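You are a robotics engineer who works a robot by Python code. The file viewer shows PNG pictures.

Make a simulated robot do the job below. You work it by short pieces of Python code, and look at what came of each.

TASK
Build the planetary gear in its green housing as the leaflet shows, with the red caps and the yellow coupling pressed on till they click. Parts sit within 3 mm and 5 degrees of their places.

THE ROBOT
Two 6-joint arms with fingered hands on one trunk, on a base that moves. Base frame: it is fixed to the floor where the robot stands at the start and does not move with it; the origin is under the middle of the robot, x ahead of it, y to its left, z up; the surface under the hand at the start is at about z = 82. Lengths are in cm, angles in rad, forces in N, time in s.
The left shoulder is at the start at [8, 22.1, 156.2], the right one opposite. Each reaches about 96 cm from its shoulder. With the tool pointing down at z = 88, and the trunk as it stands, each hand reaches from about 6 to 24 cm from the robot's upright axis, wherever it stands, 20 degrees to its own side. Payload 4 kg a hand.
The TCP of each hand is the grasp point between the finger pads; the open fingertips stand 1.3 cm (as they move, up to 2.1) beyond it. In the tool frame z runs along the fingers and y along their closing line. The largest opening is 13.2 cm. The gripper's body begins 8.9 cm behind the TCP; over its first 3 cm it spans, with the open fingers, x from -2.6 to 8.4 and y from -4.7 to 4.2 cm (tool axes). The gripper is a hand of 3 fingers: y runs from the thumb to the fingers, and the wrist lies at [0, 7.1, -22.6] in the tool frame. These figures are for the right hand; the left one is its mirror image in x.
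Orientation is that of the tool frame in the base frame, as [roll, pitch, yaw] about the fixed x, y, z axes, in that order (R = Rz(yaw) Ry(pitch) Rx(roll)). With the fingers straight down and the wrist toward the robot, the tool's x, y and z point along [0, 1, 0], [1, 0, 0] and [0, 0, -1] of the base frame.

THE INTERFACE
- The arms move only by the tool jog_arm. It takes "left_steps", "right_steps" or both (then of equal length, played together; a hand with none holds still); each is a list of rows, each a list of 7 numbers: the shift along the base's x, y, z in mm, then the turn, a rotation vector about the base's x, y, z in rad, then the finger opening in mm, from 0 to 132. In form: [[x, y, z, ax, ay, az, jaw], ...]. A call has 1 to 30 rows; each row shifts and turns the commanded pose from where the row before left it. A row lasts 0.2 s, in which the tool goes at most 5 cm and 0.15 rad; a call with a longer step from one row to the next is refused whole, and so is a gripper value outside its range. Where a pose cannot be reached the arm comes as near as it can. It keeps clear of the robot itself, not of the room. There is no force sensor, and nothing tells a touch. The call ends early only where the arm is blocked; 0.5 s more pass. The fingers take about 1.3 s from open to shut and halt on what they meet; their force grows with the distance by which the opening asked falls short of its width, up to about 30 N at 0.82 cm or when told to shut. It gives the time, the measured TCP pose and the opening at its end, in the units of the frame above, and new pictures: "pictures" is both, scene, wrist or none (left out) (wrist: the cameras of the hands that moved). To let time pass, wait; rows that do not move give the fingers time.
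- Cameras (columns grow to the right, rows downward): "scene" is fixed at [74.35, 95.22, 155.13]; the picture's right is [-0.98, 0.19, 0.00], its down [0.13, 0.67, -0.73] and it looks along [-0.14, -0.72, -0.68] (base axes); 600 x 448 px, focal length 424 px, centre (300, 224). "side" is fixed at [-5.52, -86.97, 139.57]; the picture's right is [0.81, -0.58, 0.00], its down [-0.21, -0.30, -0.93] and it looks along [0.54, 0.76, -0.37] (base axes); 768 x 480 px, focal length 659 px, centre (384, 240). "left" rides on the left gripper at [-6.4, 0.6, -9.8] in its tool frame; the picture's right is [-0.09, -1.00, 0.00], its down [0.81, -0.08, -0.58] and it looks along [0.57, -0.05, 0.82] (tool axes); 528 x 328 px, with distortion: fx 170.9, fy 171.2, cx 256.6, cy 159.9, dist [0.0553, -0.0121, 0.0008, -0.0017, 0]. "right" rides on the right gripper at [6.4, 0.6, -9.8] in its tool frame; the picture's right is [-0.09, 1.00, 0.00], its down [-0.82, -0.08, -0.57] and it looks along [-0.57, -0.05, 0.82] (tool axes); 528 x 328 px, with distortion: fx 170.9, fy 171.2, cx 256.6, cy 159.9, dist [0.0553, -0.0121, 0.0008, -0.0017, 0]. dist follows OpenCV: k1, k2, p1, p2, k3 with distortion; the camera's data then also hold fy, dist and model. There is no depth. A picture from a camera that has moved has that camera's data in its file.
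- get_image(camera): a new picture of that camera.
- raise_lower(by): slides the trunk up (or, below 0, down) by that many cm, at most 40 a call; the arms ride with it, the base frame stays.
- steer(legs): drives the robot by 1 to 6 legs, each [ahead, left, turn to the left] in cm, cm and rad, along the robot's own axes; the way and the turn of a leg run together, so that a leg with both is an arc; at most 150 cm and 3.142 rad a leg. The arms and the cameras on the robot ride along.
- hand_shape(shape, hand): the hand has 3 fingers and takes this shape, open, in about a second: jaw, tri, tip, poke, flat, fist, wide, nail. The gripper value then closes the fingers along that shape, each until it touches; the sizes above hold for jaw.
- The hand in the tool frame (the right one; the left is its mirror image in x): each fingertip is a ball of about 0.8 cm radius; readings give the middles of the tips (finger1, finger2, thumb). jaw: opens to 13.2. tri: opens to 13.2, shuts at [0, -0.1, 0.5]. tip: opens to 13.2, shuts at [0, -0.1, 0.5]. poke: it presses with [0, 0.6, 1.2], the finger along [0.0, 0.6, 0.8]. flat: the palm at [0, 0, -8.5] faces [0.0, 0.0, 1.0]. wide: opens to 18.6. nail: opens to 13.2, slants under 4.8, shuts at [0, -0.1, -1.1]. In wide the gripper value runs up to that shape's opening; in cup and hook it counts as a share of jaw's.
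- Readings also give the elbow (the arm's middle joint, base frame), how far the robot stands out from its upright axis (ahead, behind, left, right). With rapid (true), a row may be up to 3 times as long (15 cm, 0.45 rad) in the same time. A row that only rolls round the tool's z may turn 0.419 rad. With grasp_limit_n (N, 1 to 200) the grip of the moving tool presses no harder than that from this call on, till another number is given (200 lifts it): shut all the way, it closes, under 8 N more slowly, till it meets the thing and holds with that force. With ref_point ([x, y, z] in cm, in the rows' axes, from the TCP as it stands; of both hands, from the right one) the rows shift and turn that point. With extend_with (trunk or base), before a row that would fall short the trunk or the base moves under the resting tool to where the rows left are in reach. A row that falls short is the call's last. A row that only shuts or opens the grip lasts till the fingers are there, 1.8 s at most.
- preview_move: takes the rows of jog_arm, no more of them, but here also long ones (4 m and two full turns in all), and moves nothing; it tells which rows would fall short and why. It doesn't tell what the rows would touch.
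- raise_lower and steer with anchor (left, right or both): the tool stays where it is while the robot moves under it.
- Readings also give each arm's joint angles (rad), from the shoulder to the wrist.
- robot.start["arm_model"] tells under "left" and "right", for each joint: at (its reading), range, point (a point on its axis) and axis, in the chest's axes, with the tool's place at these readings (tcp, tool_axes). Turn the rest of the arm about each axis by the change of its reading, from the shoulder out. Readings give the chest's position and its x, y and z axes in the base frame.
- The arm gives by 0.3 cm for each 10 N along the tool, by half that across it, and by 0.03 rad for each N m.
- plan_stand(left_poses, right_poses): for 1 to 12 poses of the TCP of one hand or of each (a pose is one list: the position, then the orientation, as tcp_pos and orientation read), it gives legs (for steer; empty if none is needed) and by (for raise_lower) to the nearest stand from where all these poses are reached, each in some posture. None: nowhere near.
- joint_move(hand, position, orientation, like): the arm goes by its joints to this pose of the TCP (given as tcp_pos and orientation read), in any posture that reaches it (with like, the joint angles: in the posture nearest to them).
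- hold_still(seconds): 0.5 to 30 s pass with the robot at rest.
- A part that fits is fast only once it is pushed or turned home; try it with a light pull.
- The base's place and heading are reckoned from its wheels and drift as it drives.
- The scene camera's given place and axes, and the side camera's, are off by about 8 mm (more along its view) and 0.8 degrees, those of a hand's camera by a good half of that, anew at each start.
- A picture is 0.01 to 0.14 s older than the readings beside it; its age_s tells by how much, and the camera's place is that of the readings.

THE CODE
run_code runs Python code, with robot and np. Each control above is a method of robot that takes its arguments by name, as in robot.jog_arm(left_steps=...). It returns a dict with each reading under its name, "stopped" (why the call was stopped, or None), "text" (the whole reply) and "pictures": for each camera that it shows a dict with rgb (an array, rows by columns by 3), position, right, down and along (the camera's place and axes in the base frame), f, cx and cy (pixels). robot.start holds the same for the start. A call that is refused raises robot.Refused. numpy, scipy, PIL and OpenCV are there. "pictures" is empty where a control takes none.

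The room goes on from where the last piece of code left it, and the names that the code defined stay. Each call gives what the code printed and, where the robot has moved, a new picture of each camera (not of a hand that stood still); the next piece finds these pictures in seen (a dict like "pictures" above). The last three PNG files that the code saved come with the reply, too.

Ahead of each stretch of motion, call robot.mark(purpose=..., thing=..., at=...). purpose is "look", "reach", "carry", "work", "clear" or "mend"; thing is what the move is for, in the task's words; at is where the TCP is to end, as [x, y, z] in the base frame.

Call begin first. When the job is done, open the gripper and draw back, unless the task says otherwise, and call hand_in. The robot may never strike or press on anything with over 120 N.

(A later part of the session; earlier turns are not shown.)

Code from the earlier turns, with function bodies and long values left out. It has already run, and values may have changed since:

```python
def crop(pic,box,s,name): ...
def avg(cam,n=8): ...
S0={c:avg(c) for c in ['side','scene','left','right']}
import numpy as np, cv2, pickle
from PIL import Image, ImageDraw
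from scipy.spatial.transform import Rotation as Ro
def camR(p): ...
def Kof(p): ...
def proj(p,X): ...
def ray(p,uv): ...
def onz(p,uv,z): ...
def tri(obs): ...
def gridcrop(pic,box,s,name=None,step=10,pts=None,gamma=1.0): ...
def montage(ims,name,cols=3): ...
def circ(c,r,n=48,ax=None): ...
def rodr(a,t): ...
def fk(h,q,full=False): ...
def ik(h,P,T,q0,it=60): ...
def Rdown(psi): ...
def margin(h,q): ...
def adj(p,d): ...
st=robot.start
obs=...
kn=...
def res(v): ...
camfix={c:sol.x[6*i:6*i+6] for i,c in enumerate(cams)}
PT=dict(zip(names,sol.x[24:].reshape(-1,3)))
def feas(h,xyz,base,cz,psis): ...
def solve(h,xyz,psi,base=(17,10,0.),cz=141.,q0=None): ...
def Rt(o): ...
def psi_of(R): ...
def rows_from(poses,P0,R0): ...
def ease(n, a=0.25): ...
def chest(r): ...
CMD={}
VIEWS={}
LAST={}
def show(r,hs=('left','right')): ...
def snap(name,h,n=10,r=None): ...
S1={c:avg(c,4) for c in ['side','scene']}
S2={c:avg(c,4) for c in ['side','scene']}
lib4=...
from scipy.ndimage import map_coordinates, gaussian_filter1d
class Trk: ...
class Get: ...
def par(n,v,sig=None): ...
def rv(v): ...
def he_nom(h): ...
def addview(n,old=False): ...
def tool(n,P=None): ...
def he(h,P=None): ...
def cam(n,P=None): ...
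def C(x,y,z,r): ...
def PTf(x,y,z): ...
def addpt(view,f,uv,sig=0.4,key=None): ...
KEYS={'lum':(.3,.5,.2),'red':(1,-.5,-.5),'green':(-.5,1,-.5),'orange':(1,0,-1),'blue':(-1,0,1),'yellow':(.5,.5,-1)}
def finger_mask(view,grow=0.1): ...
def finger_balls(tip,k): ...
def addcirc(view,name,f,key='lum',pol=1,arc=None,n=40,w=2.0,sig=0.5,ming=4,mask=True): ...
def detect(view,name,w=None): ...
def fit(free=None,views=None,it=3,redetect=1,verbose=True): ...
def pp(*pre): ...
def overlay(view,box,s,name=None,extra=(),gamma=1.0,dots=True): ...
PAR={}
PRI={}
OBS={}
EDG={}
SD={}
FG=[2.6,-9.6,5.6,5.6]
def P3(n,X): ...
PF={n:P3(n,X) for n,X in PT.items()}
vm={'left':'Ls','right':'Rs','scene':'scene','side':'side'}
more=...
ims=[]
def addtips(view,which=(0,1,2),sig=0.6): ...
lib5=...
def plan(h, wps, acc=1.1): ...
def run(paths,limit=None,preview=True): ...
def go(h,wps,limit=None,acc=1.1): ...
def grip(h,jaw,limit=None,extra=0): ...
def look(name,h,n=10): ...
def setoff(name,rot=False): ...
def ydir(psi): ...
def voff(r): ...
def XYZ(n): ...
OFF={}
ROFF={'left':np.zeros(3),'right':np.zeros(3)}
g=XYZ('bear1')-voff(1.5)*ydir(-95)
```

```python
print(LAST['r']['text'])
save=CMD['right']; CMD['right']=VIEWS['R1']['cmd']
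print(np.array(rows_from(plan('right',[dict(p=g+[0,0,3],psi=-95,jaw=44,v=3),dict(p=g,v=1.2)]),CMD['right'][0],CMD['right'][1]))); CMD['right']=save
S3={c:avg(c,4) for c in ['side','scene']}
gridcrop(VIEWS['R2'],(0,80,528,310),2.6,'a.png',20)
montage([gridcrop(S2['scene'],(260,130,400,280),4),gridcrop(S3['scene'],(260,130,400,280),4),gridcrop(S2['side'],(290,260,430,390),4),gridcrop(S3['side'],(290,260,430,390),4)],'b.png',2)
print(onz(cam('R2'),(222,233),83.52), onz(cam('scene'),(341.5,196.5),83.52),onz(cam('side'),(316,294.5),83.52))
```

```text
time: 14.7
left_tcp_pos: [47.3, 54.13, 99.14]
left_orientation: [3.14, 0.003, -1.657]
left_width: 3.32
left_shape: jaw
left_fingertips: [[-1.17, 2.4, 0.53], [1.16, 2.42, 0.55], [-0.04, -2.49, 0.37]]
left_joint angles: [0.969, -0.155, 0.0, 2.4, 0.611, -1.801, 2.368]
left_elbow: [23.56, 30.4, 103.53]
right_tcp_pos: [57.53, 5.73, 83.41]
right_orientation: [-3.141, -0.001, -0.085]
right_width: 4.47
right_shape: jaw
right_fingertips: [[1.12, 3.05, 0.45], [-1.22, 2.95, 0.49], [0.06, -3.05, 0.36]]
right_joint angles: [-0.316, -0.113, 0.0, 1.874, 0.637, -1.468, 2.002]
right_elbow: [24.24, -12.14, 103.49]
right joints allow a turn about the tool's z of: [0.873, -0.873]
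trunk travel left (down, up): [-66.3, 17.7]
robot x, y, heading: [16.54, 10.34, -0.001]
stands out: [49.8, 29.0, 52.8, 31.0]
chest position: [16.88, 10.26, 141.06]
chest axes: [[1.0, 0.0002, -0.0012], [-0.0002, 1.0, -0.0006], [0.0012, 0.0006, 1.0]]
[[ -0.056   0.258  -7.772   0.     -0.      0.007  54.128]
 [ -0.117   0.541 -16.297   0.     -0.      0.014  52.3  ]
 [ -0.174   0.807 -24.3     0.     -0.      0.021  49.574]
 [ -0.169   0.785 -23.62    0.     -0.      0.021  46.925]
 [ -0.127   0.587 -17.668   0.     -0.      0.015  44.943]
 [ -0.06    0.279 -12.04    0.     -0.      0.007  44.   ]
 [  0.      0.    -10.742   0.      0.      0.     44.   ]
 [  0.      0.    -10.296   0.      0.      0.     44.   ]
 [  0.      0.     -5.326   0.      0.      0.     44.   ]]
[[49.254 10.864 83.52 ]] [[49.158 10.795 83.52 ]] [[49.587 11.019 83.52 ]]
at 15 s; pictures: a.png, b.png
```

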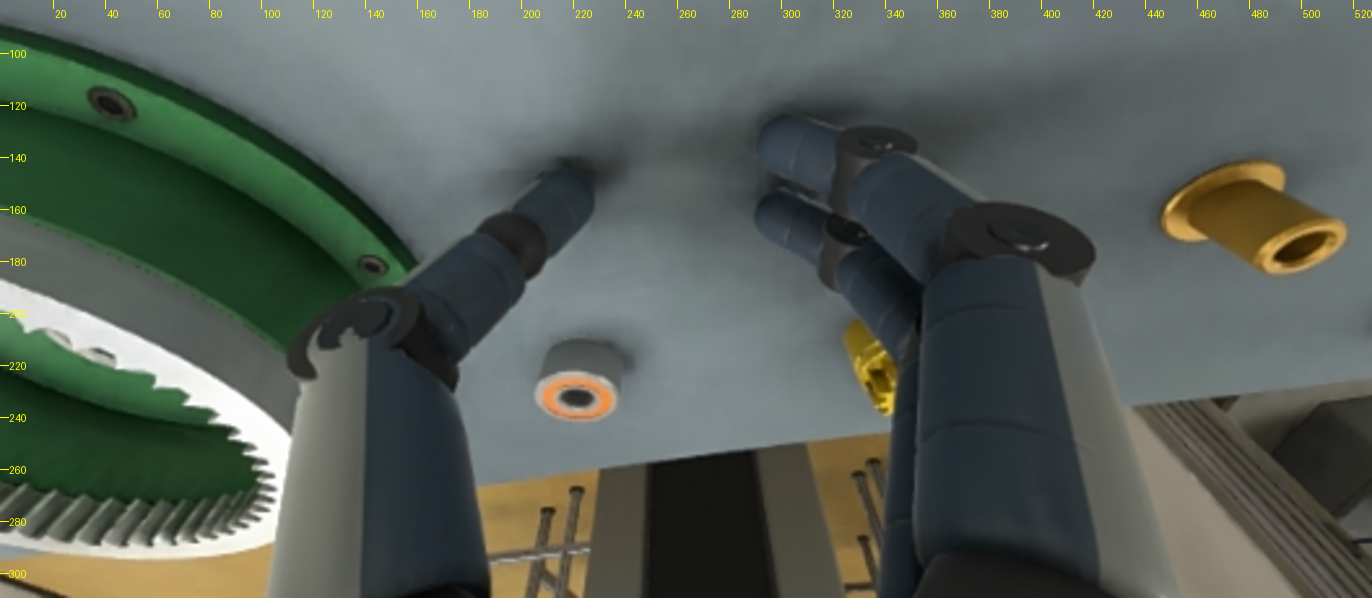

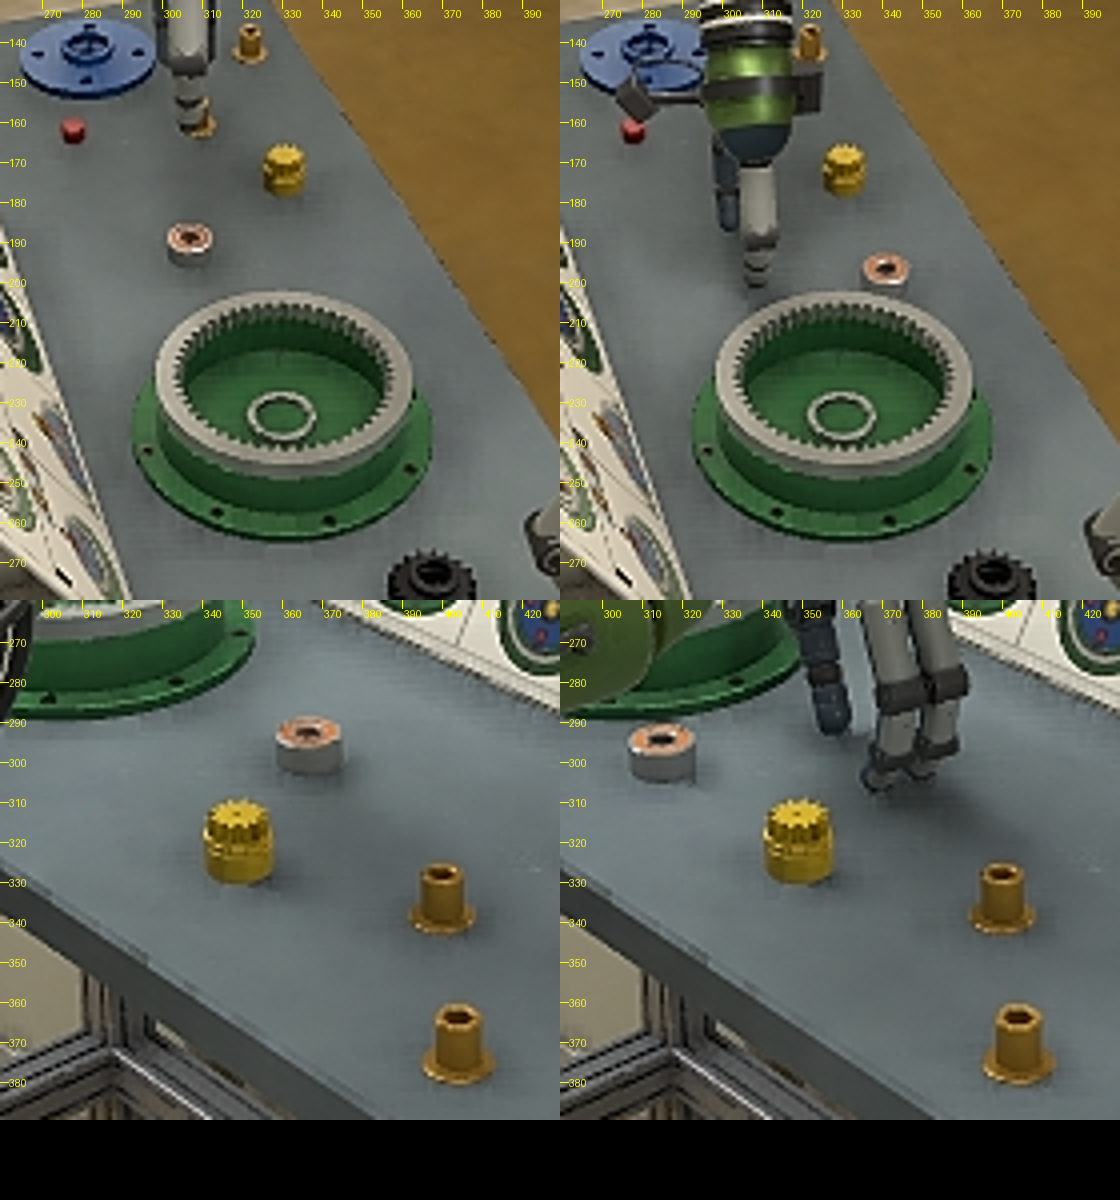

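```python
addtips('R2'); P3('b1n',(49.25,10.86,83.52))
addcirc('R2','b1o',C('b1n.x','b1n.y','bear1.z','bear_o'),'orange',1,n=24)
PF['bushB']=PTf('bushB.x','bushB.y','bushB.z'); addpt('R2',PF['bushB'],(501,174.3),0.5,key=('R2','bushB'))
addcirc('R2','ring',C('seat.x','seat.y','ring_z','ring_r'),'lum',1,n=72,w=3)
VIEWS['scene3']=dict(S3['scene'])
own=lambda v,*pre:(lambda k:k.startswith(v+'.') or any(k.startswith(p) for p in pre))
fit(own('R2','b1n'),['R2'],redetect=3); pp('b1n','R2.'); setoff('R2')
g=np.array([PAR['b1n.x'],PAR['b1n.y'],83.55])-voff(1.5)*ydir(-90)
robot.mark(purpose='mend',thing='first bearing',at=list(g))
t0=tool('R2')[0]
r=go('right',[dict(p=t0+[0,0,3.6],v=2,r=2.5,jaw=50),dict(p=g+[0,0,3.4],psi=-90,jaw=52,v=2.5)])
look('R3','right')
```

```text
('R2', 'tip0') 9 med 0.45 mean -0.12
('R2', 'tip1') 14 med 0.36 mean 0.36
R2.t0=-0.031(0.029)  R2.r0=-0.000(0.001)  R2.t1=0.063(0.024)  R2.r1=0.000(0.001)  R2.t2=0.070(0.012)  R2.r2=-0.001(0.001)  R2.tip0=3.040(0.021)  R2.tip1=3.028(0.018)  R2.tip2=-3.089(0.020)  b1n.x=49.092(0.037)  b1n.y=11.013(0.028)  b1n.z=83.520(-1.000)
R2 tool [57.472  5.833 83.466] psi -94.95 tilt [ 0.04 -0.04] OFF [0.242 0.107 0.232] rot off [-0.15  0.04  0.12]
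rows 8 t 17.0 stopped None chest [16.86, 10.39, 141.03]
  right [49.26, 11.11, 86.99] vs aim [ 0.17 -0.02  0.04] tilt [-0.11  0.03] psi -89.8 w 5.16 tips [[1.13, 3.4, 0.52], [-1.26, 3.38, 0.52], [0.03, -3.35, 0.41]]
at 17 s; pictures: scene, right, side
```

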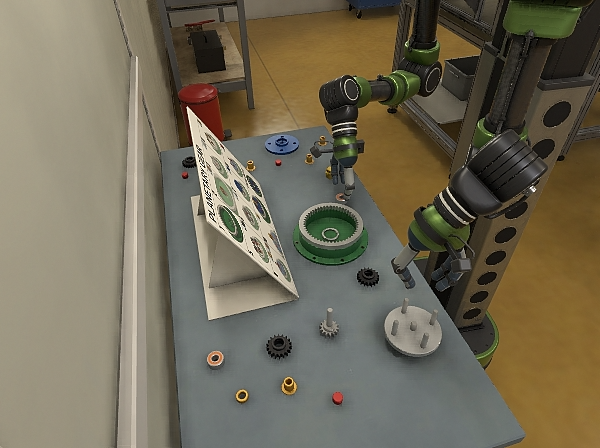

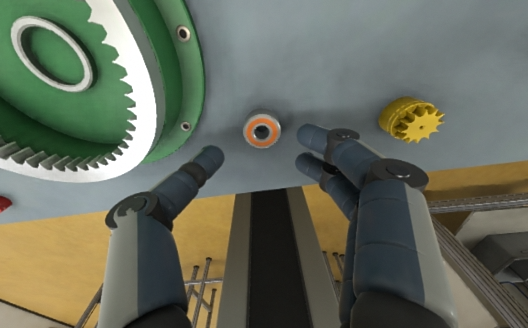

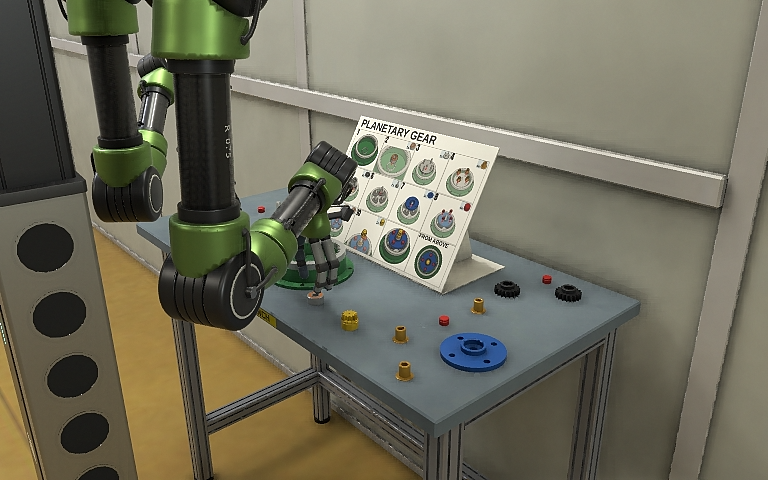

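```python
src=open('lib4.py').read()
def addtips(view,which=(0,1,2),sig=0.7):
    p=VIEWS[view]; h=p['hand']
    for k in which:
        tip=p['tips'][k]; nm='%s.tip%d'%(view,k); par(nm,tip[1],0.06)
        sx=np.sign(tip[0]) if k<2 else 0.
        K=finger_balls(tip,k)[8][0]
        def f(P,t,nm=nm,sx=sx,K=K,k=k):
            a,B=he(h,P); c=np.array([sx*P['tipx'],P[nm],P['tipz'] if k<2 else P['thumbz']]); d=c-a; L=np.linalg.norm(d); d/=L; r=P['tipr'] if k<2 else P['thumbr']
            e1=c-K; e1-=d*(e1@d); e1/=np.linalg.norm(e1); e2=np.cross(d,e1)
            tt=(t-np.pi)*0.5
            X=c-d*r*r/L+r*np.sqrt(1-r*r/L/L)*(np.cos(tt)[:,None]*e1+np.sin(tt)[:,None]*e2)
            T,R=tool(view,P); return X@R.T+T
        addcirc(view,'tip%d'%k,f,'lum',-1,n=14,w=2.5,sig=sig,mask=False)
tipsall=np.array([VIEWS[v]['tips'] for v in ['Ls','Rs','L0','R0','R1','R2','R3']]); print(np.abs(tipsall).mean(0))
par('tipx',1.19,0.015); par('tipz',0.50,0.012); par('thumbz',0.38,0.015); par('thumbr',0.84)
for v in ['Ls','Rs','L0','R0','L1','R1','R2','R3']: addtips(v,(0,2) if v in('Ls','Rs') else (0,1,2))
addcirc('R3','ring',C('seat.x','seat.y','ring_z','ring_r'),'lum',1,n=96,w=4)
addcirc('R3','b1o',C('b1n.x','b1n.y','bear1.z','bear_o'),'orange',1,n=24,w=3);addcirc('R3','b1i',C('b1n.x','b1n.y','bear1.z','bear_i'),'orange',-1,n=16,w=3)
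fit(own('R3'),['R3'],redetect=2)
addcirc('R3','seato',C('seat.x','seat.y','seat.z','seat_ro'),'lum',1,n=32,w=3); addcirc('R3','seati',C('seat.x','seat.y','seat.z','seat_ri'),'lum',-1,n=32,w=3)
for v,uv in [('R1',(94.7,86.5)),('R1',(150,90.3)),('R1',(193.7,126)),('R2',(42,119.3)),('R2',(142.3,181.5)),('R3',(183,33)),('R3',(186,126)),('R0',(116,12.3)),('R0',(132,58.7)),('R0',(117,83.7))]:
    X=onz(cam(v),uv,82.55)[0]-XYZ('seat'); print(v,np.hypot(*X[:2]).round(2),np.degrees(np.arctan2(X[1],X[0])).round(1))
overlay('R3',(0,0,340,200),4,'a.png')
```

```text
[[1.174 4.391 0.489]
 [1.199 4.396 0.507]
 [0.034 4.469 0.377]]
('R3', 'tip0') 14 med 0.31 mean 0.25
('R3', 'b1o') 24 med 0.47 mean 0.17
('R3', 'b1i') 16 med 0.32 mean -0.23
R1 8.58 7.4
R1 8.33 -38.5
R1 8.28 -85.4
R2 8.15 -37.5
R2 8.09 -86.4
R3 8.38 -85.4
R3 8.51 -132.0
R0 8.28 -83.8
R0 8.27 -130.5
R0 8.45 -177.0
at 17 s; pictures: a.png
```

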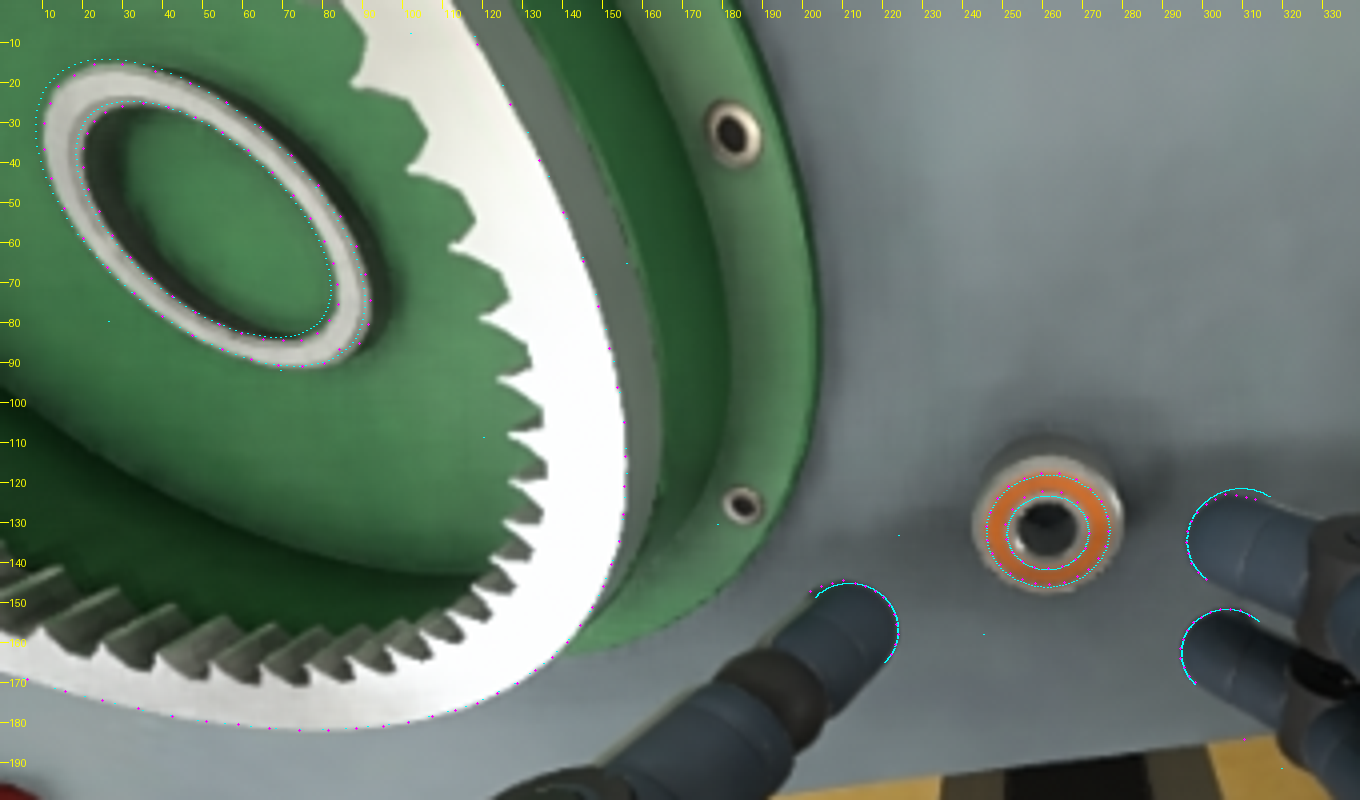

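```python
par('bolt_r',8.55); par('bolt_z',82.4); par('bolt_a',np.radians(5)); par('floor_z',82.7); par('wall_ri',6.9); par('fl_r',9.5); par('tab',81.85)
def BOLT(k): return lambda P:np.array([P['seat.x']+P['bolt_r']*np.cos(P['bolt_a']+k*np.pi/4),P['seat.y']+P['bolt_r']*np.sin(P['bolt_a']+k*np.pi/4),P['bolt_z']])
for v,k,uv in [('R1',0,(94.7,86.5)),('R1',-1,(150,90.3)),('R1',-2,(193.7,126)),('R2',-1,(42,119.3)),('R2',-2,(142.3,181.5)),('R3',-2,(182.8,32.8)),('R3',-3,(185.3,125.8)),('R0',-2,(115.8,12.2)),('R0',-3,(131.8,58.6)),('R0',-4,(116.8,83.6)),
   ('L0',2,(351,127.3)),('L0',1,(373,134.3)),('L0',3,(325,137.8)),('L0',4,(312.7,157.3)),('L1',2,(290,199)),('L1',3,(263.6,207.6)),('L1',1,(324.8,221.6))]:
    if (v,k)==('L1',1): continue
    addpt(v,BOLT(k),uv,0.35,key=(v,'bolt%d'%k)); OBS[(v,'bolt%d'%k)]['c']=3
for v in ['L0','L1','scene']:
    for n in ['seato','seati']: OBS.pop((v,n),None); EDG.pop((v,n),None)
fit(it=3,redetect=3); pp('left','right','old'); pp('ring','seat','bear','b1n','disc','stub','tip','thumb','bolt')
c=cam('R3')
def zr(view,uv,ctr,r=None,z=None):
    c=cam(view); o=c['position']; d=ray(c,uv)[0]
    if z is not None: X=o+d*(z-o[2])/d[2]; return np.hypot(*(X-ctr)[:2])
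    e=(o-ctr)[:2]; s=np.roots([d[:2]@d[:2],2*e@d[:2],e@e-r*r]); return np.sort((o[2]+d[2]*s))[::-1]
H=XYZ('seat')
print('ring bottom',zr('R3',(165,110),H,r=PAR['ring_r']),'wall foot',zr('R3',(182.3,95),H,r=PAR['ring_r']))
print('seat foot outer',zr('R3',(97,72),H,r=2.0),'inner',zr('R3',(31.5,42),H,r=1.55))
print('bearing foot',zr('R3',(262,108.3),np.array([PAR['b1n.x'],PAR['b1n.y'],0]),r=1.5),zr('R2',(222.5,210),np.array([PAR['b1n.x'],PAR['b1n.y'],0]),r=1.5))
overlay('R3',(0,0,340,200),4,'a.png')
```

```text
('R1', 'plC') [0.4 2.3]
('Ls', 'tip0') 14 med 0.26 mean -0.26
('L0', 'tip0') 5 med 1.23 mean 1.23
('R2', 'tip1') 14 med 0.29 mean 0.29
('R2', 'tip2') 9 med 0.25 mean 0.01
left.t0=-0.219(0.029)  left.r0=-0.002(0.001)  left.t1=-0.174(0.032)  left.r1=-0.005(0.002)  left.t2=0.239(0.043)  left.r2=-0.002(0.001)  right.t0=0.268(0.027)  right.r0=0.002(0.001)  right.t1=-0.119(0.027)  right.r1=-0.003(0.001)  right.t2=-0.001(0.038)  right.r2=-0.004(0.001)  old.x=0.267(0.064)  old.y=0.029(0.080)  old.a=0.001(0.002)
bear1.x=57.522(0.049)  bear1.y=5.604(0.047)  bear1.z=83.508(0.057)  bear2.x=84.482(0.140)  bear2.y=52.112(0.095)  bear2.z=83.543(0.122)  stub.x=46.899(0.059)  stub.y=54.200(0.053)  stub.z=86.628(0.156)  seat.x=55.563(0.045)  seat.y=23.883(0.044)  seat.z=83.347(0.051)  tipr=0.761(0.008)  ring_z=86.846(0.047)  ring_r=7.619(0.010)  ring_zb=85.500(-1.000)  seat_ro=2.089(0.006)  seat_ri=1.636(0.005)  bear_r=1.548(0.014)  bear_o=1.299(0.007)  bear_i=0.890(0.010)  disc_r=5.392(0.019)  disc_z=84.882(0.092)  b1n.x=49.303(0.053)  b1n.y=10.841(0.044)  b1n.z=83.520(-1.000)  tipx=1.156(0.007)  tipz=0.501(0.011)  thumbz=0.375(0.014)  thumbr=0.909(0.009)  bolt_r=8.510(0.016)  bolt_z=82.776(0.052)  bolt_a=0.089(0.002)
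ring bottom [85.648 71.285] wall foot [82.504 63.241]
seat foot outer [82.751 78.922] inner [85.275 82.79 ]
bearing foot [81.862 73.138] [81.957 79.707]
at 17 s; pictures: a.png
```

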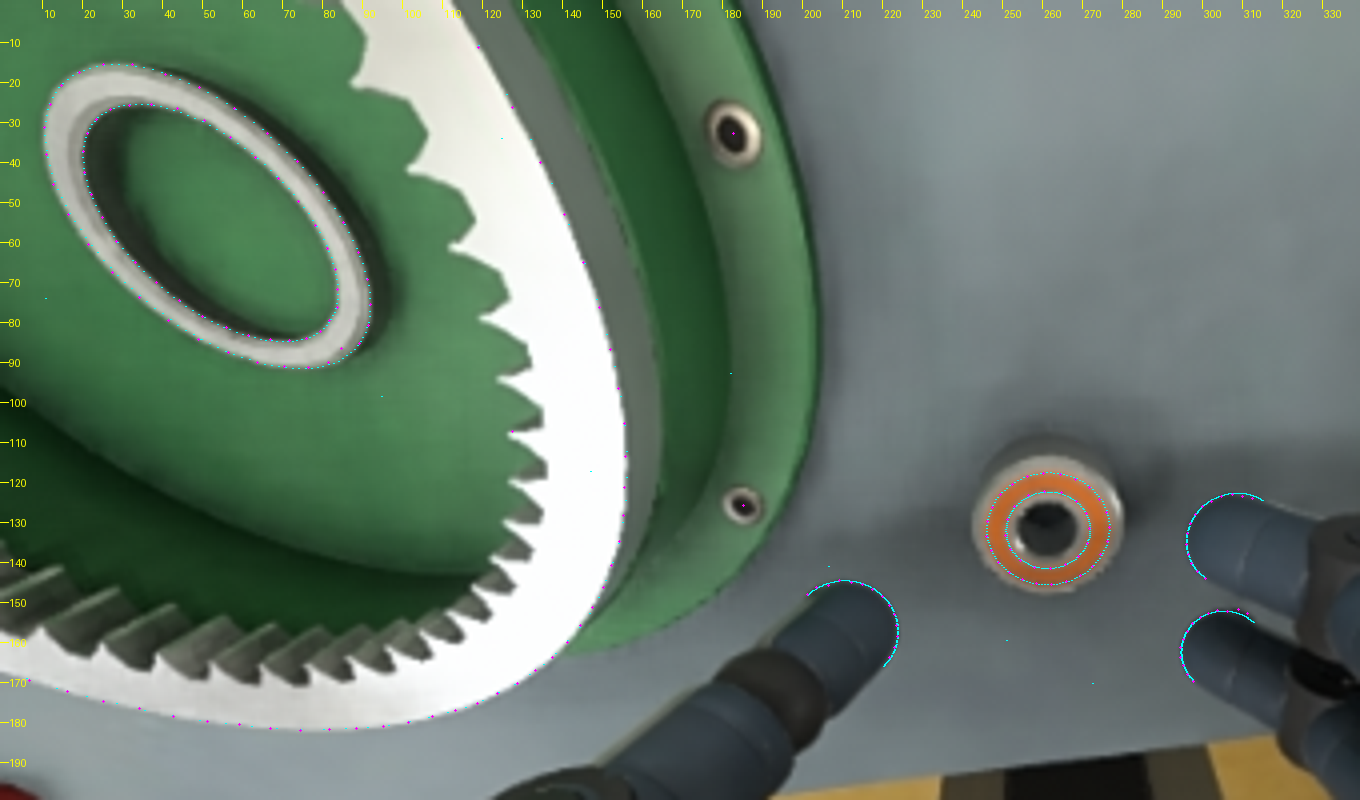

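```python
def voff(r): return (r+0.9-np.sqrt(max((r+0.76)**2-1.19**2,0.2)))/2-0.04
setoff('R3')
g=np.array([PAR['b1n.x'],PAR['b1n.y'],83.52])-voff(1.55)*ydir(-90); print(g)
robot.mark(purpose='reach',thing='first bearing',at=list(g))
r=go('right',[dict(p=g,v=1.0)])
p=look('R4','right',4)
print(onz(cam('R4'),(260,165),83.5), proj(cam('R4'),XYZ('b1n')))
```

```text
R3 tool [49.153 11.132 86.915] psi -89.76 tilt [-0.17  0.06] OFF [0.303 0.107 0.197] rot off [-0.06  0.25  0.31]
[49.303 11.036 83.52 ]
rows 4 t 18.3 stopped None chest [16.86, 10.39, 141.03]
  right [49.33, 11.03, 83.59] vs aim [ 0.03 -0.01  0.07] tilt [-0.17  0.03] psi -89.8 w 5.16 tips [[1.13, 3.4, 0.52], [-1.26, 3.38, 0.52], [0.03, -3.35, 0.41]]
[[48.531 10.978 83.5  ]] [[261.142 156.205]]
at 18 s; pictures: scene, right, side
```

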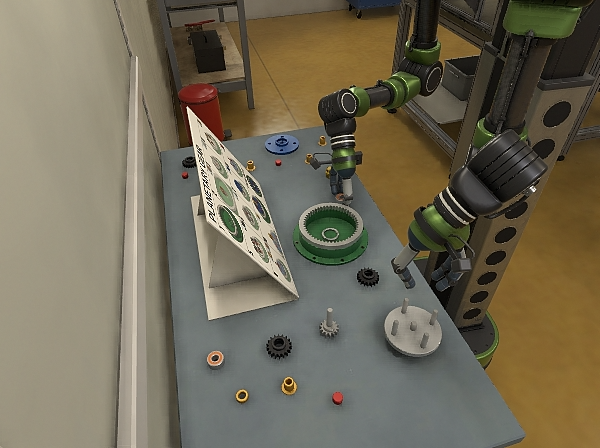

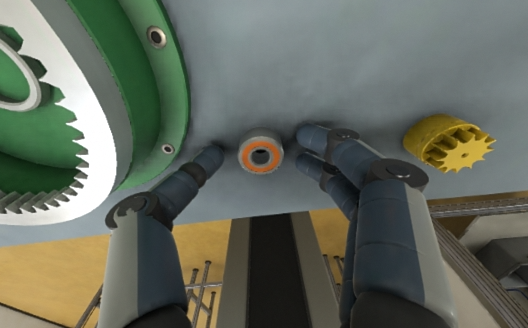

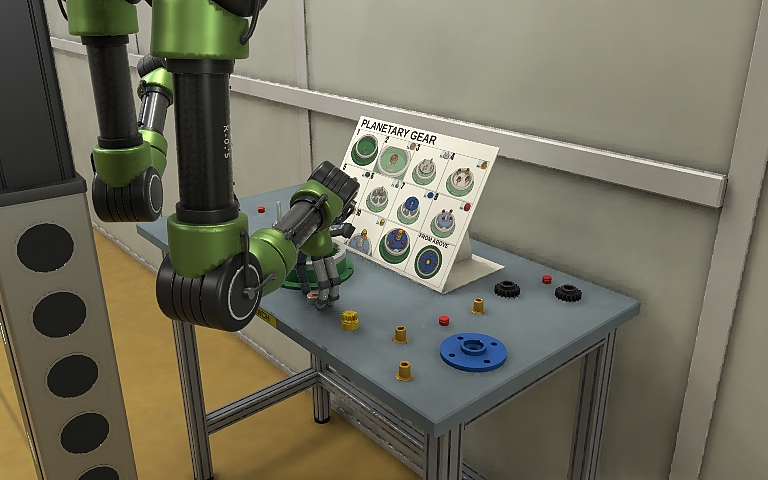

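```python
r=grip('right',0,limit=7.5)
look('R5','right')
montage([gridcrop(VIEWS['R4'],(200,110,330,190),8),gridcrop(VIEWS['R5'],(200,110,330,190),8)],'a.png',1)
```

```text
rows 1 t 20.3 stopped None chest [16.86, 10.39, 141.03]
  right [49.32, 11.05, 83.6] vs aim [0.02 0.01 0.08] tilt [-0.23  0.03] psi -89.9 w 2.57 tips [[1.13, 2.1, 0.44], [-1.22, 1.99, 0.47], [-0.01, -2.13, 0.39]]
at 20 s; pictures: scene, right, side, a.png
```

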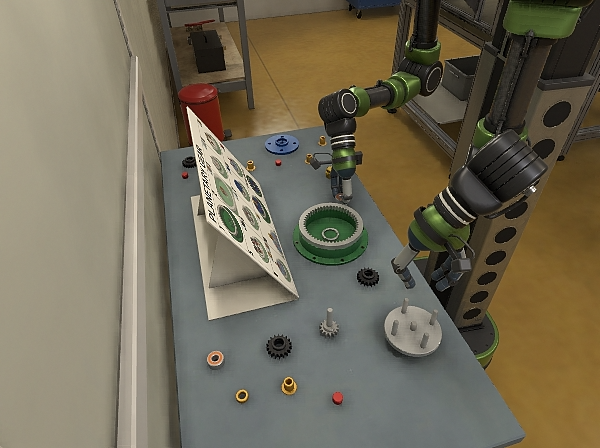

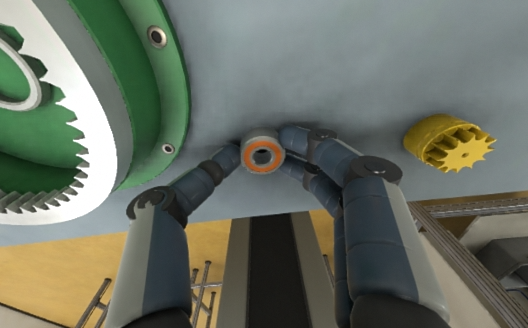

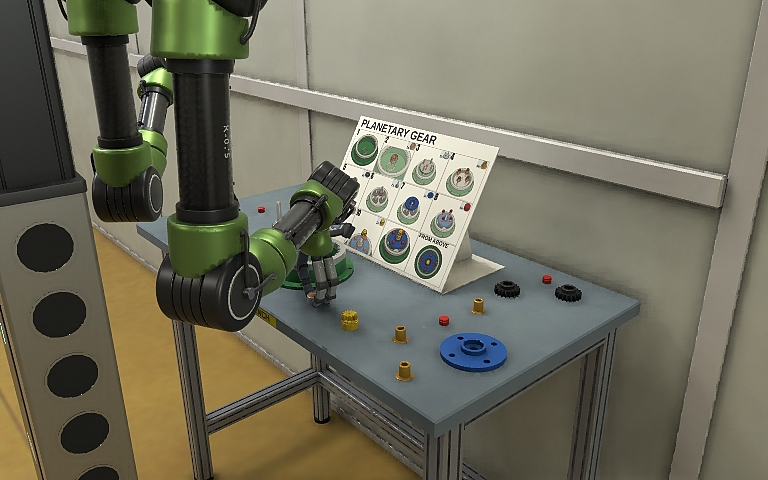

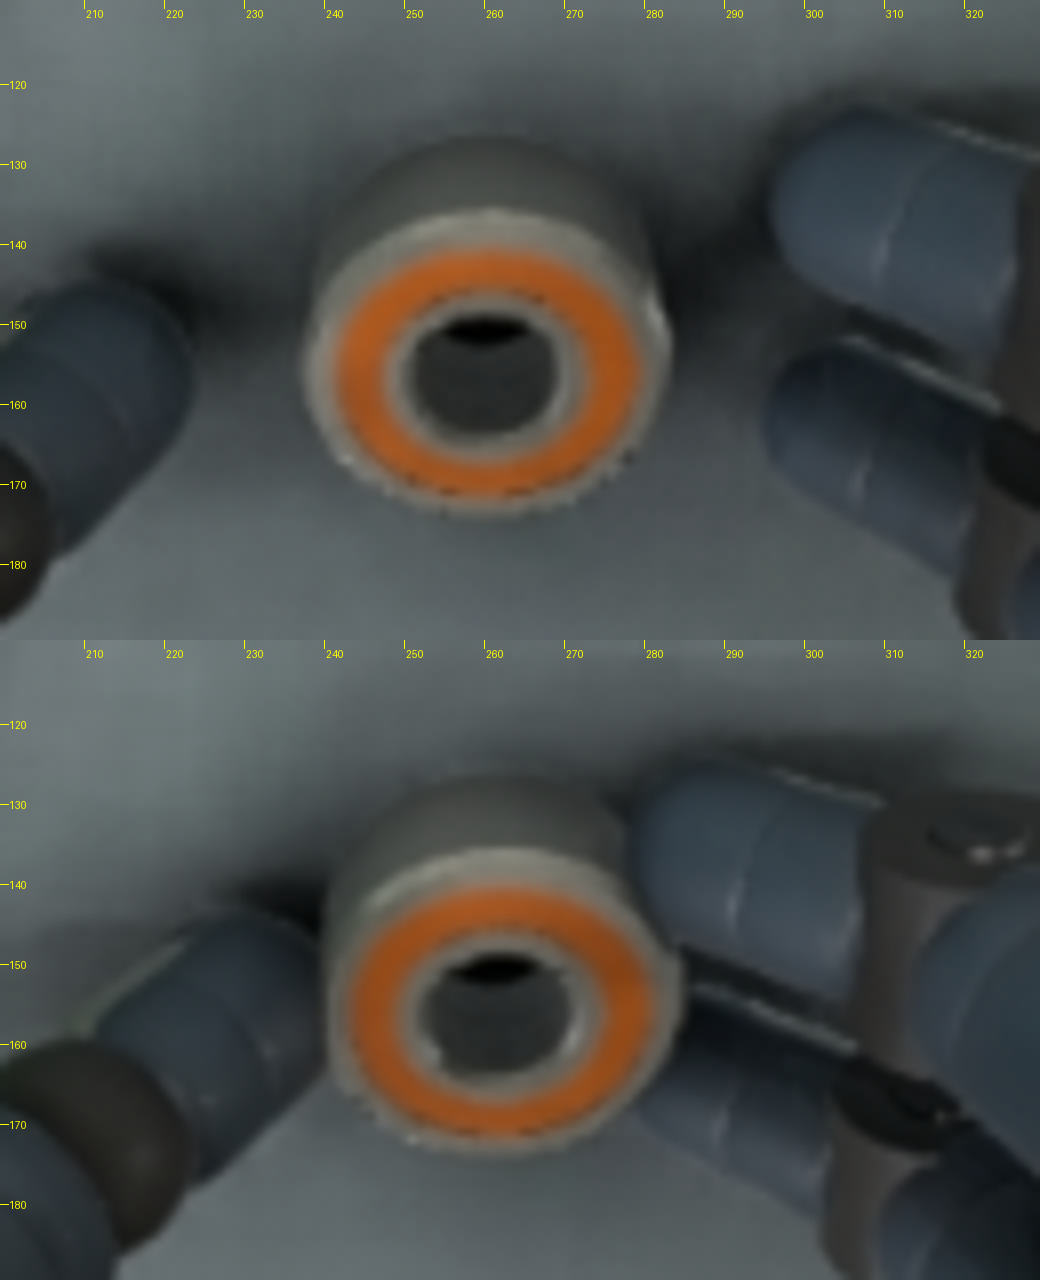

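```python
lib6=r'''
def held(view,nm,P):
    T,R=tool(view,P); c=T+R@np.array([P[nm+'.x'],P[nm+'.y'],P[nm+'.z']])
    A=R@rv([P[nm+'.a'],P[nm+'.b'],0])@np.diag([1,-1,-1.])   # z up
    return c,A
def CH(view,nm,r,dz=0,ox=0,oy=0):
    def f(P,t):
        c,A=held(view,nm,P); return c+np.c_[P[ox]+P[r]*np.cos(t),P[oy]+P[r]*np.sin(t),P[dz]+0*t]@A.T
    return f
def newheld(nm,view,X,sz=0.04,st=0.004):
    T,R=tool(view); v=R.T@(np.array(X)-T); up=R.T@np.array([0,0,-1.])
    par(nm+'.x',v[0],0.3); par(nm+'.y',v[1],0.3); par(nm+'.z',v[2],sz); par(nm+'.a',-up[1],st); par(nm+'.b',up[0],st)
def housing(view,seat=False,w=3):
    addcirc(view,'ring',C('seat.x','seat.y','ring_z','ring_r'),'lum',1,n=96,w=w)
    if seat:
        addcirc(view,'seato',C('seat.x','seat.y','seat.z','seat_ro'),'lum',1,n=32,w=w); addcirc(view,'seati',C('seat.x','seat.y','seat.z','seat_ri'),'lum',-1,n=32,w=w)
def bolts(view,w=4):
    c=cam(view); img=c['rgb'].astype(float); M=finger_mask(view); L=img@np.array([.5,.1,.4]); n=0
    for k in range(8):
        X=BOLT(k)(PAR); d=X-c['position']
        if d@c['along']<3: continue
        u=proj(c,X)[0]
        if not(9<u[0]<518 and 9<u[1]<318) or M[int(u[1]),int(u[0])]: continue
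        s=np.linspace(0,1,200)[:,None]; Q=X-d*s*0.99; rr=np.hypot(Q[:,0]-PAR['seat.x'],Q[:,1]-PAR['seat.y'])
        if ((rr<PAR['ring_r']+0.45)&(Q[:,2]<PAR['ring_z']+0.3)).any(): continue
        def f(P,t,k=k): return BOLT(k)(P)+np.c_[P['bolt_h']*np.cos(t),P['bolt_h']*np.sin(t),0*t]
        addcirc(view,'bh%d'%k,f,'lum',-1,n=10,w=2,ming=5); n+=1
    return n
def fingers(T,R,w):
    y=w/20+0.8; out=[]
    for k,tip in enumerate([(1.2,y,.5),(-1.2,y,.5),(0,-y-0.08,.38)]):
        out+=[(T+R@c,r+(0.08 if k==2 else -0.04)) for c,r in finger_balls(tip,k)]
    return out
def d_ann(c,ctr,r0,r1,z0,z1):
    r=np.hypot(c[0]-ctr[0],c[1]-ctr[1]); return np.hypot(max(r0-r,r-r1,0),max(z0-c[2],c[2]-z1,0))
def clear(T,psi,w,obst):
    F=fingers(np.array(T,float),Rdown(np.radians(psi)),w)
    return {n:round(min(d_ann(c,*o)-r for c,r in F),2) for n,o in obst.items()}
'''
open('lib6.py','w').write(lib6); exec(lib6)
par('bolt_h',0.22)
for v in ['R4','R5']:
    housing(v); bolts(v)
addcirc('R4','b1o',C('b1n.x','b1n.y','bear1.z','bear_o'),'orange',1,n=24,w=3);addcirc('R4','b1i',C('b1n.x','b1n.y','bear1.z','bear_i'),'orange',-1,n=16,w=3)
fit(lambda k:k[:3] in('R4.','R5.') or k=='bolt_h',['R4','R5'],redetect=3)
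newheld('hb','R5',[PAR['b1n.x'],PAR['b1n.y']-.1,PAR['bear1.z']])
addcirc('R5','b1o',CH('R5','hb','bear_o'),'orange',1,n=24,w=3);addcirc('R5','b1i',CH('R5','hb','bear_i'),'orange',-1,n=16,w=3)
fit(own('hb'),['R5'],redetect=3); pp('hb','bolt_h'); setoff('R5'); print(held('R5','hb',Get(PAR)))
H=XYZ('seat')
print('tooth tip r',zr('R3',(127,107.5),H,z=PAR['ring_z']),'root',zr('R3',(135,102),H,z=PAR['ring_z']))
RING=(H,6.1,7.62,82,86.85)
print(clear([H[0],H[1],84.6],-90,26,dict(ring=RING,seat=(H,1.6,2.09,82,83.35))),clear([H[0],H[1],84.7],-90,36,dict(ring=RING,seat=(H,1.6,2.09,82,83.35))))
def tcp_for(nm,X,psi):
    return np.array(X)-Rdown(np.radians(psi))@XYZ(nm)
tg=tcp_for('hb',[H[0],H[1],83.35+1.6+0.9],-90); print(tg)
robot.mark(purpose='carry',thing='first bearing',at=list(tg))
t0=tool('R5')[0]
r=go('right',[dict(p=[t0[0],t0[1],91],v=2.5,r=3),dict(p=[tg[0],tg[1],91],psi=-90,v=3,r=3),dict(p=tg,v=1.5)])
look('R6','right')
```

```text
('R4', 'bh5') 10 med 0.36 mean 0.29
('R5', 'bh5') 10 med 0.26 mean 0.20
('R5', 'bh5') 10 med 0.26 mean 0.20
('R5', 'b1i') 16 med 0.27 mean -0.27
bolt_h=0.232(0.005)  hb.x=-0.012(0.023)  hb.y=0.248(0.009)  hb.z=-0.022(0.033)  hb.a=-0.000(0.004)  hb.b=0.003(0.004)
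R5 tool [49.327 10.969 83.497] psi -89.78 tilt [-0.18  0.05] OFF [0.327 0.04  0.174] rot off [-0.07  0.26  0.3 ]
(array([49.316, 10.721, 83.518]), array([[ 1.   , -0.004,  0.   ],
       [ 0.004,  1.   , -0.   ],
       [-0.   ,  0.   ,  1.   ]]))
tooth tip r 6.111145088834742 root 6.563719589762086
{'ring': np.float64(0.99), 'seat': np.float64(-0.01)} {'ring': np.float64(0.83), 'seat': np.float64(0.26)}
[55.575 24.131 85.828]
rows 13 t 23.4 stopped None chest [16.85, 10.42, 141.03]
  right [55.61, 24.17, 85.76] vs aim [ 0.03  0.04 -0.07] tilt [-0.29  0.03] psi -89.9 w 2.67 tips [[1.13, 2.1, 0.44], [-1.11, 1.98, 0.52], [-0.01, -2.13, 0.39]]
at 23 s; pictures: scene, right, side
```

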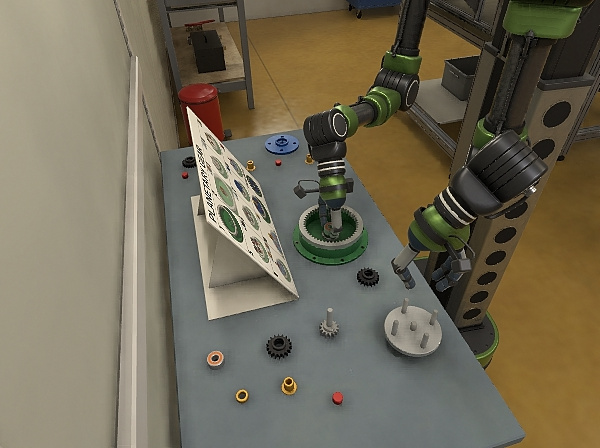

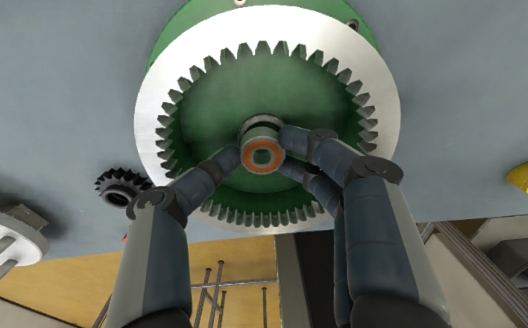

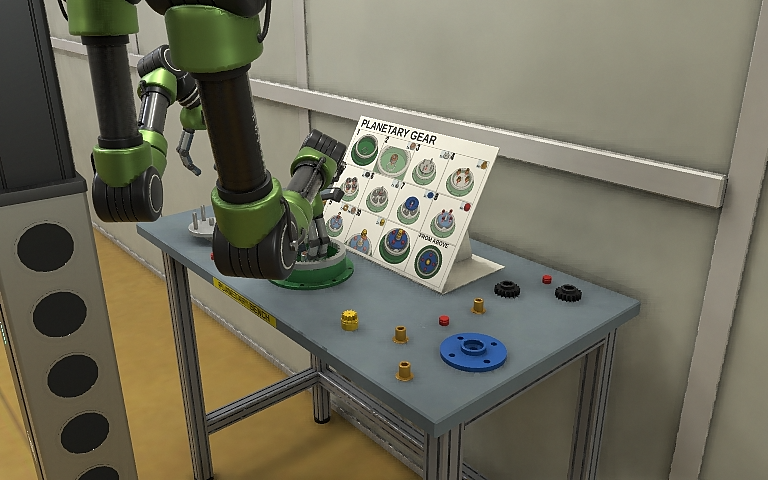

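```python
v='R6'; housing(v); fit(own(v),[v],redetect=2); bolts(v)
addcirc(v,'seato',C('seat.x','seat.y','seat.z','seat_ro'),'lum',1,n=48,w=2,arc=(0,40)); addcirc(v,'seati',C('seat.x','seat.y','seat.z','seat_ri'),'lum',-1,n=48,w=2,arc=(0,35))
addcirc(v,'b1o',CH(v,'hb','bear_o'),'orange',1,n=24,w=3);addcirc(v,'b1i',CH(v,'hb','bear_i'),'orange',-1,n=16,w=3)
fit(it=2,redetect=2); pp('left','right'); pp('ring','seat','bear_','hb','bolt'); setoff(v); print(held(v,'hb',Get(PAR)), XYZ('seat'))
def polar(view,ctr,r,z,n=1440,key='lum',A=np.eye(3),masked=True):
    c=cam(view); t=np.linspace(0,2*np.pi,n,endpoint=False); X=np.array([ctr[0],ctr[1],z])+np.c_[r*np.cos(t),r*np.sin(t),0*t]@A.T; u=proj(c,X)
    img=c['rgb'].astype(float)@np.array(KEYS[key]); s=map_coordinates(img,[u[:,1],u[:,0]],order=1,mode='nearest')
    ok=(u[:,0]>1)&(u[:,1]>1)&(u[:,0]<img.shape[1]-2)&(u[:,1]<img.shape[0]-2)
    M=finger_mask(view)
    if M is not None and masked: ok&=map_coordinates(M.astype(float),[u[:,1],u[:,0]],order=0,mode='nearest')<.5
    return t,s,ok
def phase(t,s,ok,N):
    s=s-gaussian_filter1d(s,len(s)/N*0.8,mode='wrap'); F=(s*ok*np.exp(1j*N*t)).sum()/max(ok.sum(),1); return np.degrees(np.angle(F))/N,abs(F)
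for vv in ['R6','R1','R3','R0']:
    t,s,ok=polar(vv,XYZ('seat'),6.35,PAR['ring_z']); A=[(phase(t,s,ok,N)[1],N) for N in range(35,65)]; N=max(A)[1]; print(vv,N,phase(t,s,ok,N))
overlay(v,(130,0,410,230),4.5,'a.png'); overlay(v,(220,100,310,190),10,'b.png')
```

```text
('R1', 'plC') [0.4 2.2]
('Ls', 'tip0') 14 med 0.27 mean -0.27
('L0', 'tip0') 5 med 1.23 mean 1.23
('R1', 'b1i') 16 med 0.26 mean 0.26
('R2', 'tip1') 14 med 0.28 mean 0.28
('R2', 'tip2') 9 med 0.27 mean -0.01
('R4', 'bh5') 10 med 0.25 mean 0.25
left.t0=-0.220(0.029)  left.r0=-0.003(0.001)  left.t1=-0.175(0.032)  left.r1=-0.005(0.002)  left.t2=0.238(0.043)  left.r2=-0.002(0.001)  right.t0=0.261(0.023)  right.r0=0.002(0.001)  right.t1=-0.118(0.024)  right.r1=-0.003(0.001)  right.t2=0.016(0.034)  right.r2=-0.004(0.001)
seat.x=55.545(0.036)  seat.y=23.897(0.035)  seat.z=83.343(0.043)  ring_z=86.855(0.040)  ring_r=7.615(0.010)  ring_zb=85.500(-1.000)  seat_ro=2.092(0.006)  seat_ri=1.638(0.005)  bear_r=1.548(0.014)  bear_o=1.295(0.005)  bear_i=0.903(0.006)  bolt_r=8.518(0.013)  bolt_z=82.803(0.043)  bolt_a=0.087(0.002)  bolt_h=0.231(0.004)  hb.x=-0.007(0.025)  hb.y=0.235(0.019)  hb.z=-0.021(0.035)  hb.a=-0.000(0.004)  hb.b=0.003(0.004)
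R6 tool [55.598 24.296 85.781] psi -89.89 tilt [-0.26  0.03] OFF [0.35  0.205 0.126] rot off [-0.09  0.34  0.19]
(array([55.591, 24.061, 85.802]), array([[ 1.   , -0.002,  0.002],
       [ 0.002,  1.   , -0.   ],
       [-0.002,  0.   ,  1.   ]])) [55.545 23.897 83.343]
R6 50 (np.float64(1.1293483326336422), np.float64(31.98399842013373))
R1 50 (np.float64(1.1587217438687518), np.float64(29.632349398480486))
R3 50 (np.float64(1.2255792275609443), np.float64(27.090622909465857))
R0 50 (np.float64(1.4296225053880638), np.float64(22.764655587235207))
at 23 s; pictures: a.png, b.png
```

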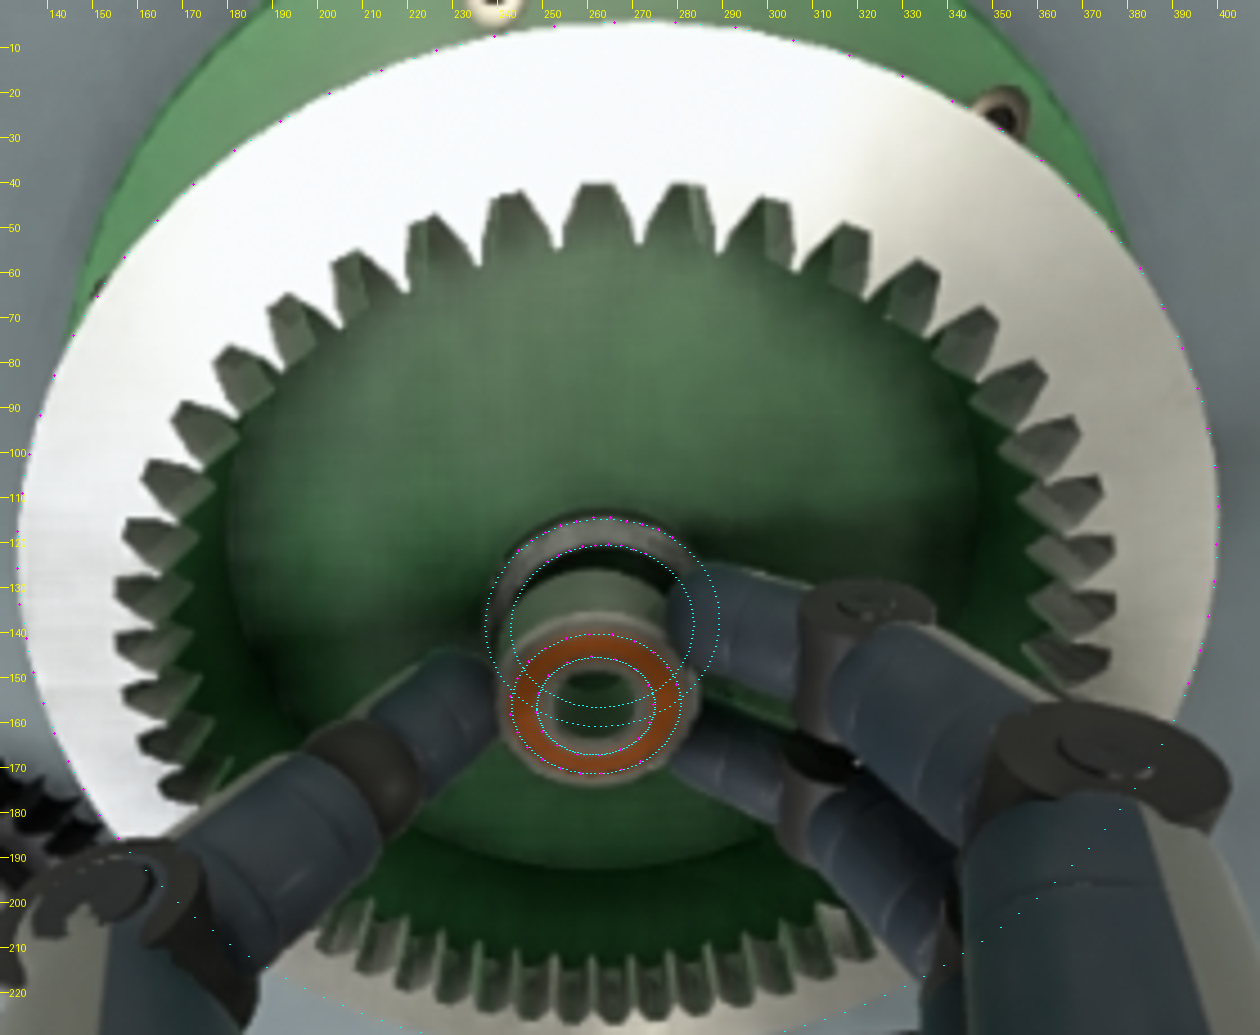

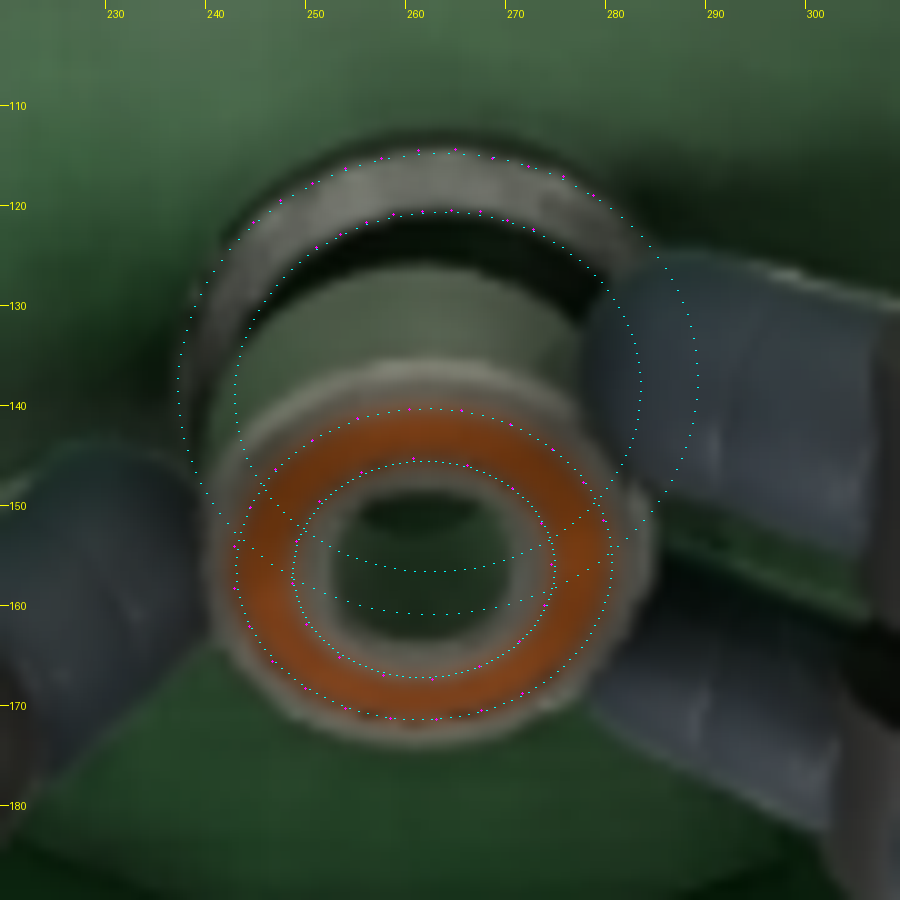

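```python
c,A=held('R6','hb',Get(PAR)); H=XYZ('seat'); d=H-c
robot.mark(purpose='carry',thing='first bearing',at=list(tool('R6')[0]+[d[0],d[1],-1.15]))
r=go('right',[dict(d=[d[0],d[1],-0.35],v=.4),dict(d=[0,0,-0.8],v=.35)])
v='R7'; look(v,'right'); housing(v); fit(own(v),[v],redetect=2); bolts(v)
addcirc(v,'seato',C('seat.x','seat.y','seat.z','seat_ro'),'lum',1,n=48,w=2,arc=(0,35))
for k in 'xyzab': par('hb2.'+k,PAR['hb.'+k],{'x':.3,'y':.3,'z':.05}.get(k,.02))
addcirc(v,'b1o',CH(v,'hb2','bear_o'),'orange',1,n=24,w=3);addcirc(v,'b1i',CH(v,'hb2','bear_i'),'orange',-1,n=16,w=3)
fit(own(v,'hb2'),[v],redetect=3); setoff(v); pp('hb'); print(held(v,'hb2',Get(PAR))[0]-H)
overlay(v,(220,100,310,190),10,'b.png')
```

```text
rows 4 t 24.5 stopped None chest [16.81, 10.55, 140.98]
  right [55.51, 23.92, 84.88] vs aim [-0.04 -0.21  0.25] tilt [-0.17 -0.03] psi -89.8 w 2.69 tips [[1.13, 2.1, 0.44], [-1.11, 1.98, 0.52], [-0.01, -2.13, 0.39]]
R7 tool [55.52  24.059 84.851] psi -89.81 tilt [-0.2  -0.04] OFF [0.318 0.132 0.346] rot off [-0.15  0.27  0.26]
hb.x=-0.007(0.025)  hb.y=0.235(0.019)  hb.z=-0.021(0.035)  hb.a=-0.000(0.004)  hb.b=0.003(0.004)  hb2.x=-0.018(0.029)  hb2.y=0.205(0.009)  hb2.z=-0.025(0.042)  hb2.a=0.001(0.015)  hb2.b=-0.000(0.013)
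[-0.042 -0.043  1.533]
at 25 s; pictures: scene, right, side, b.png
```

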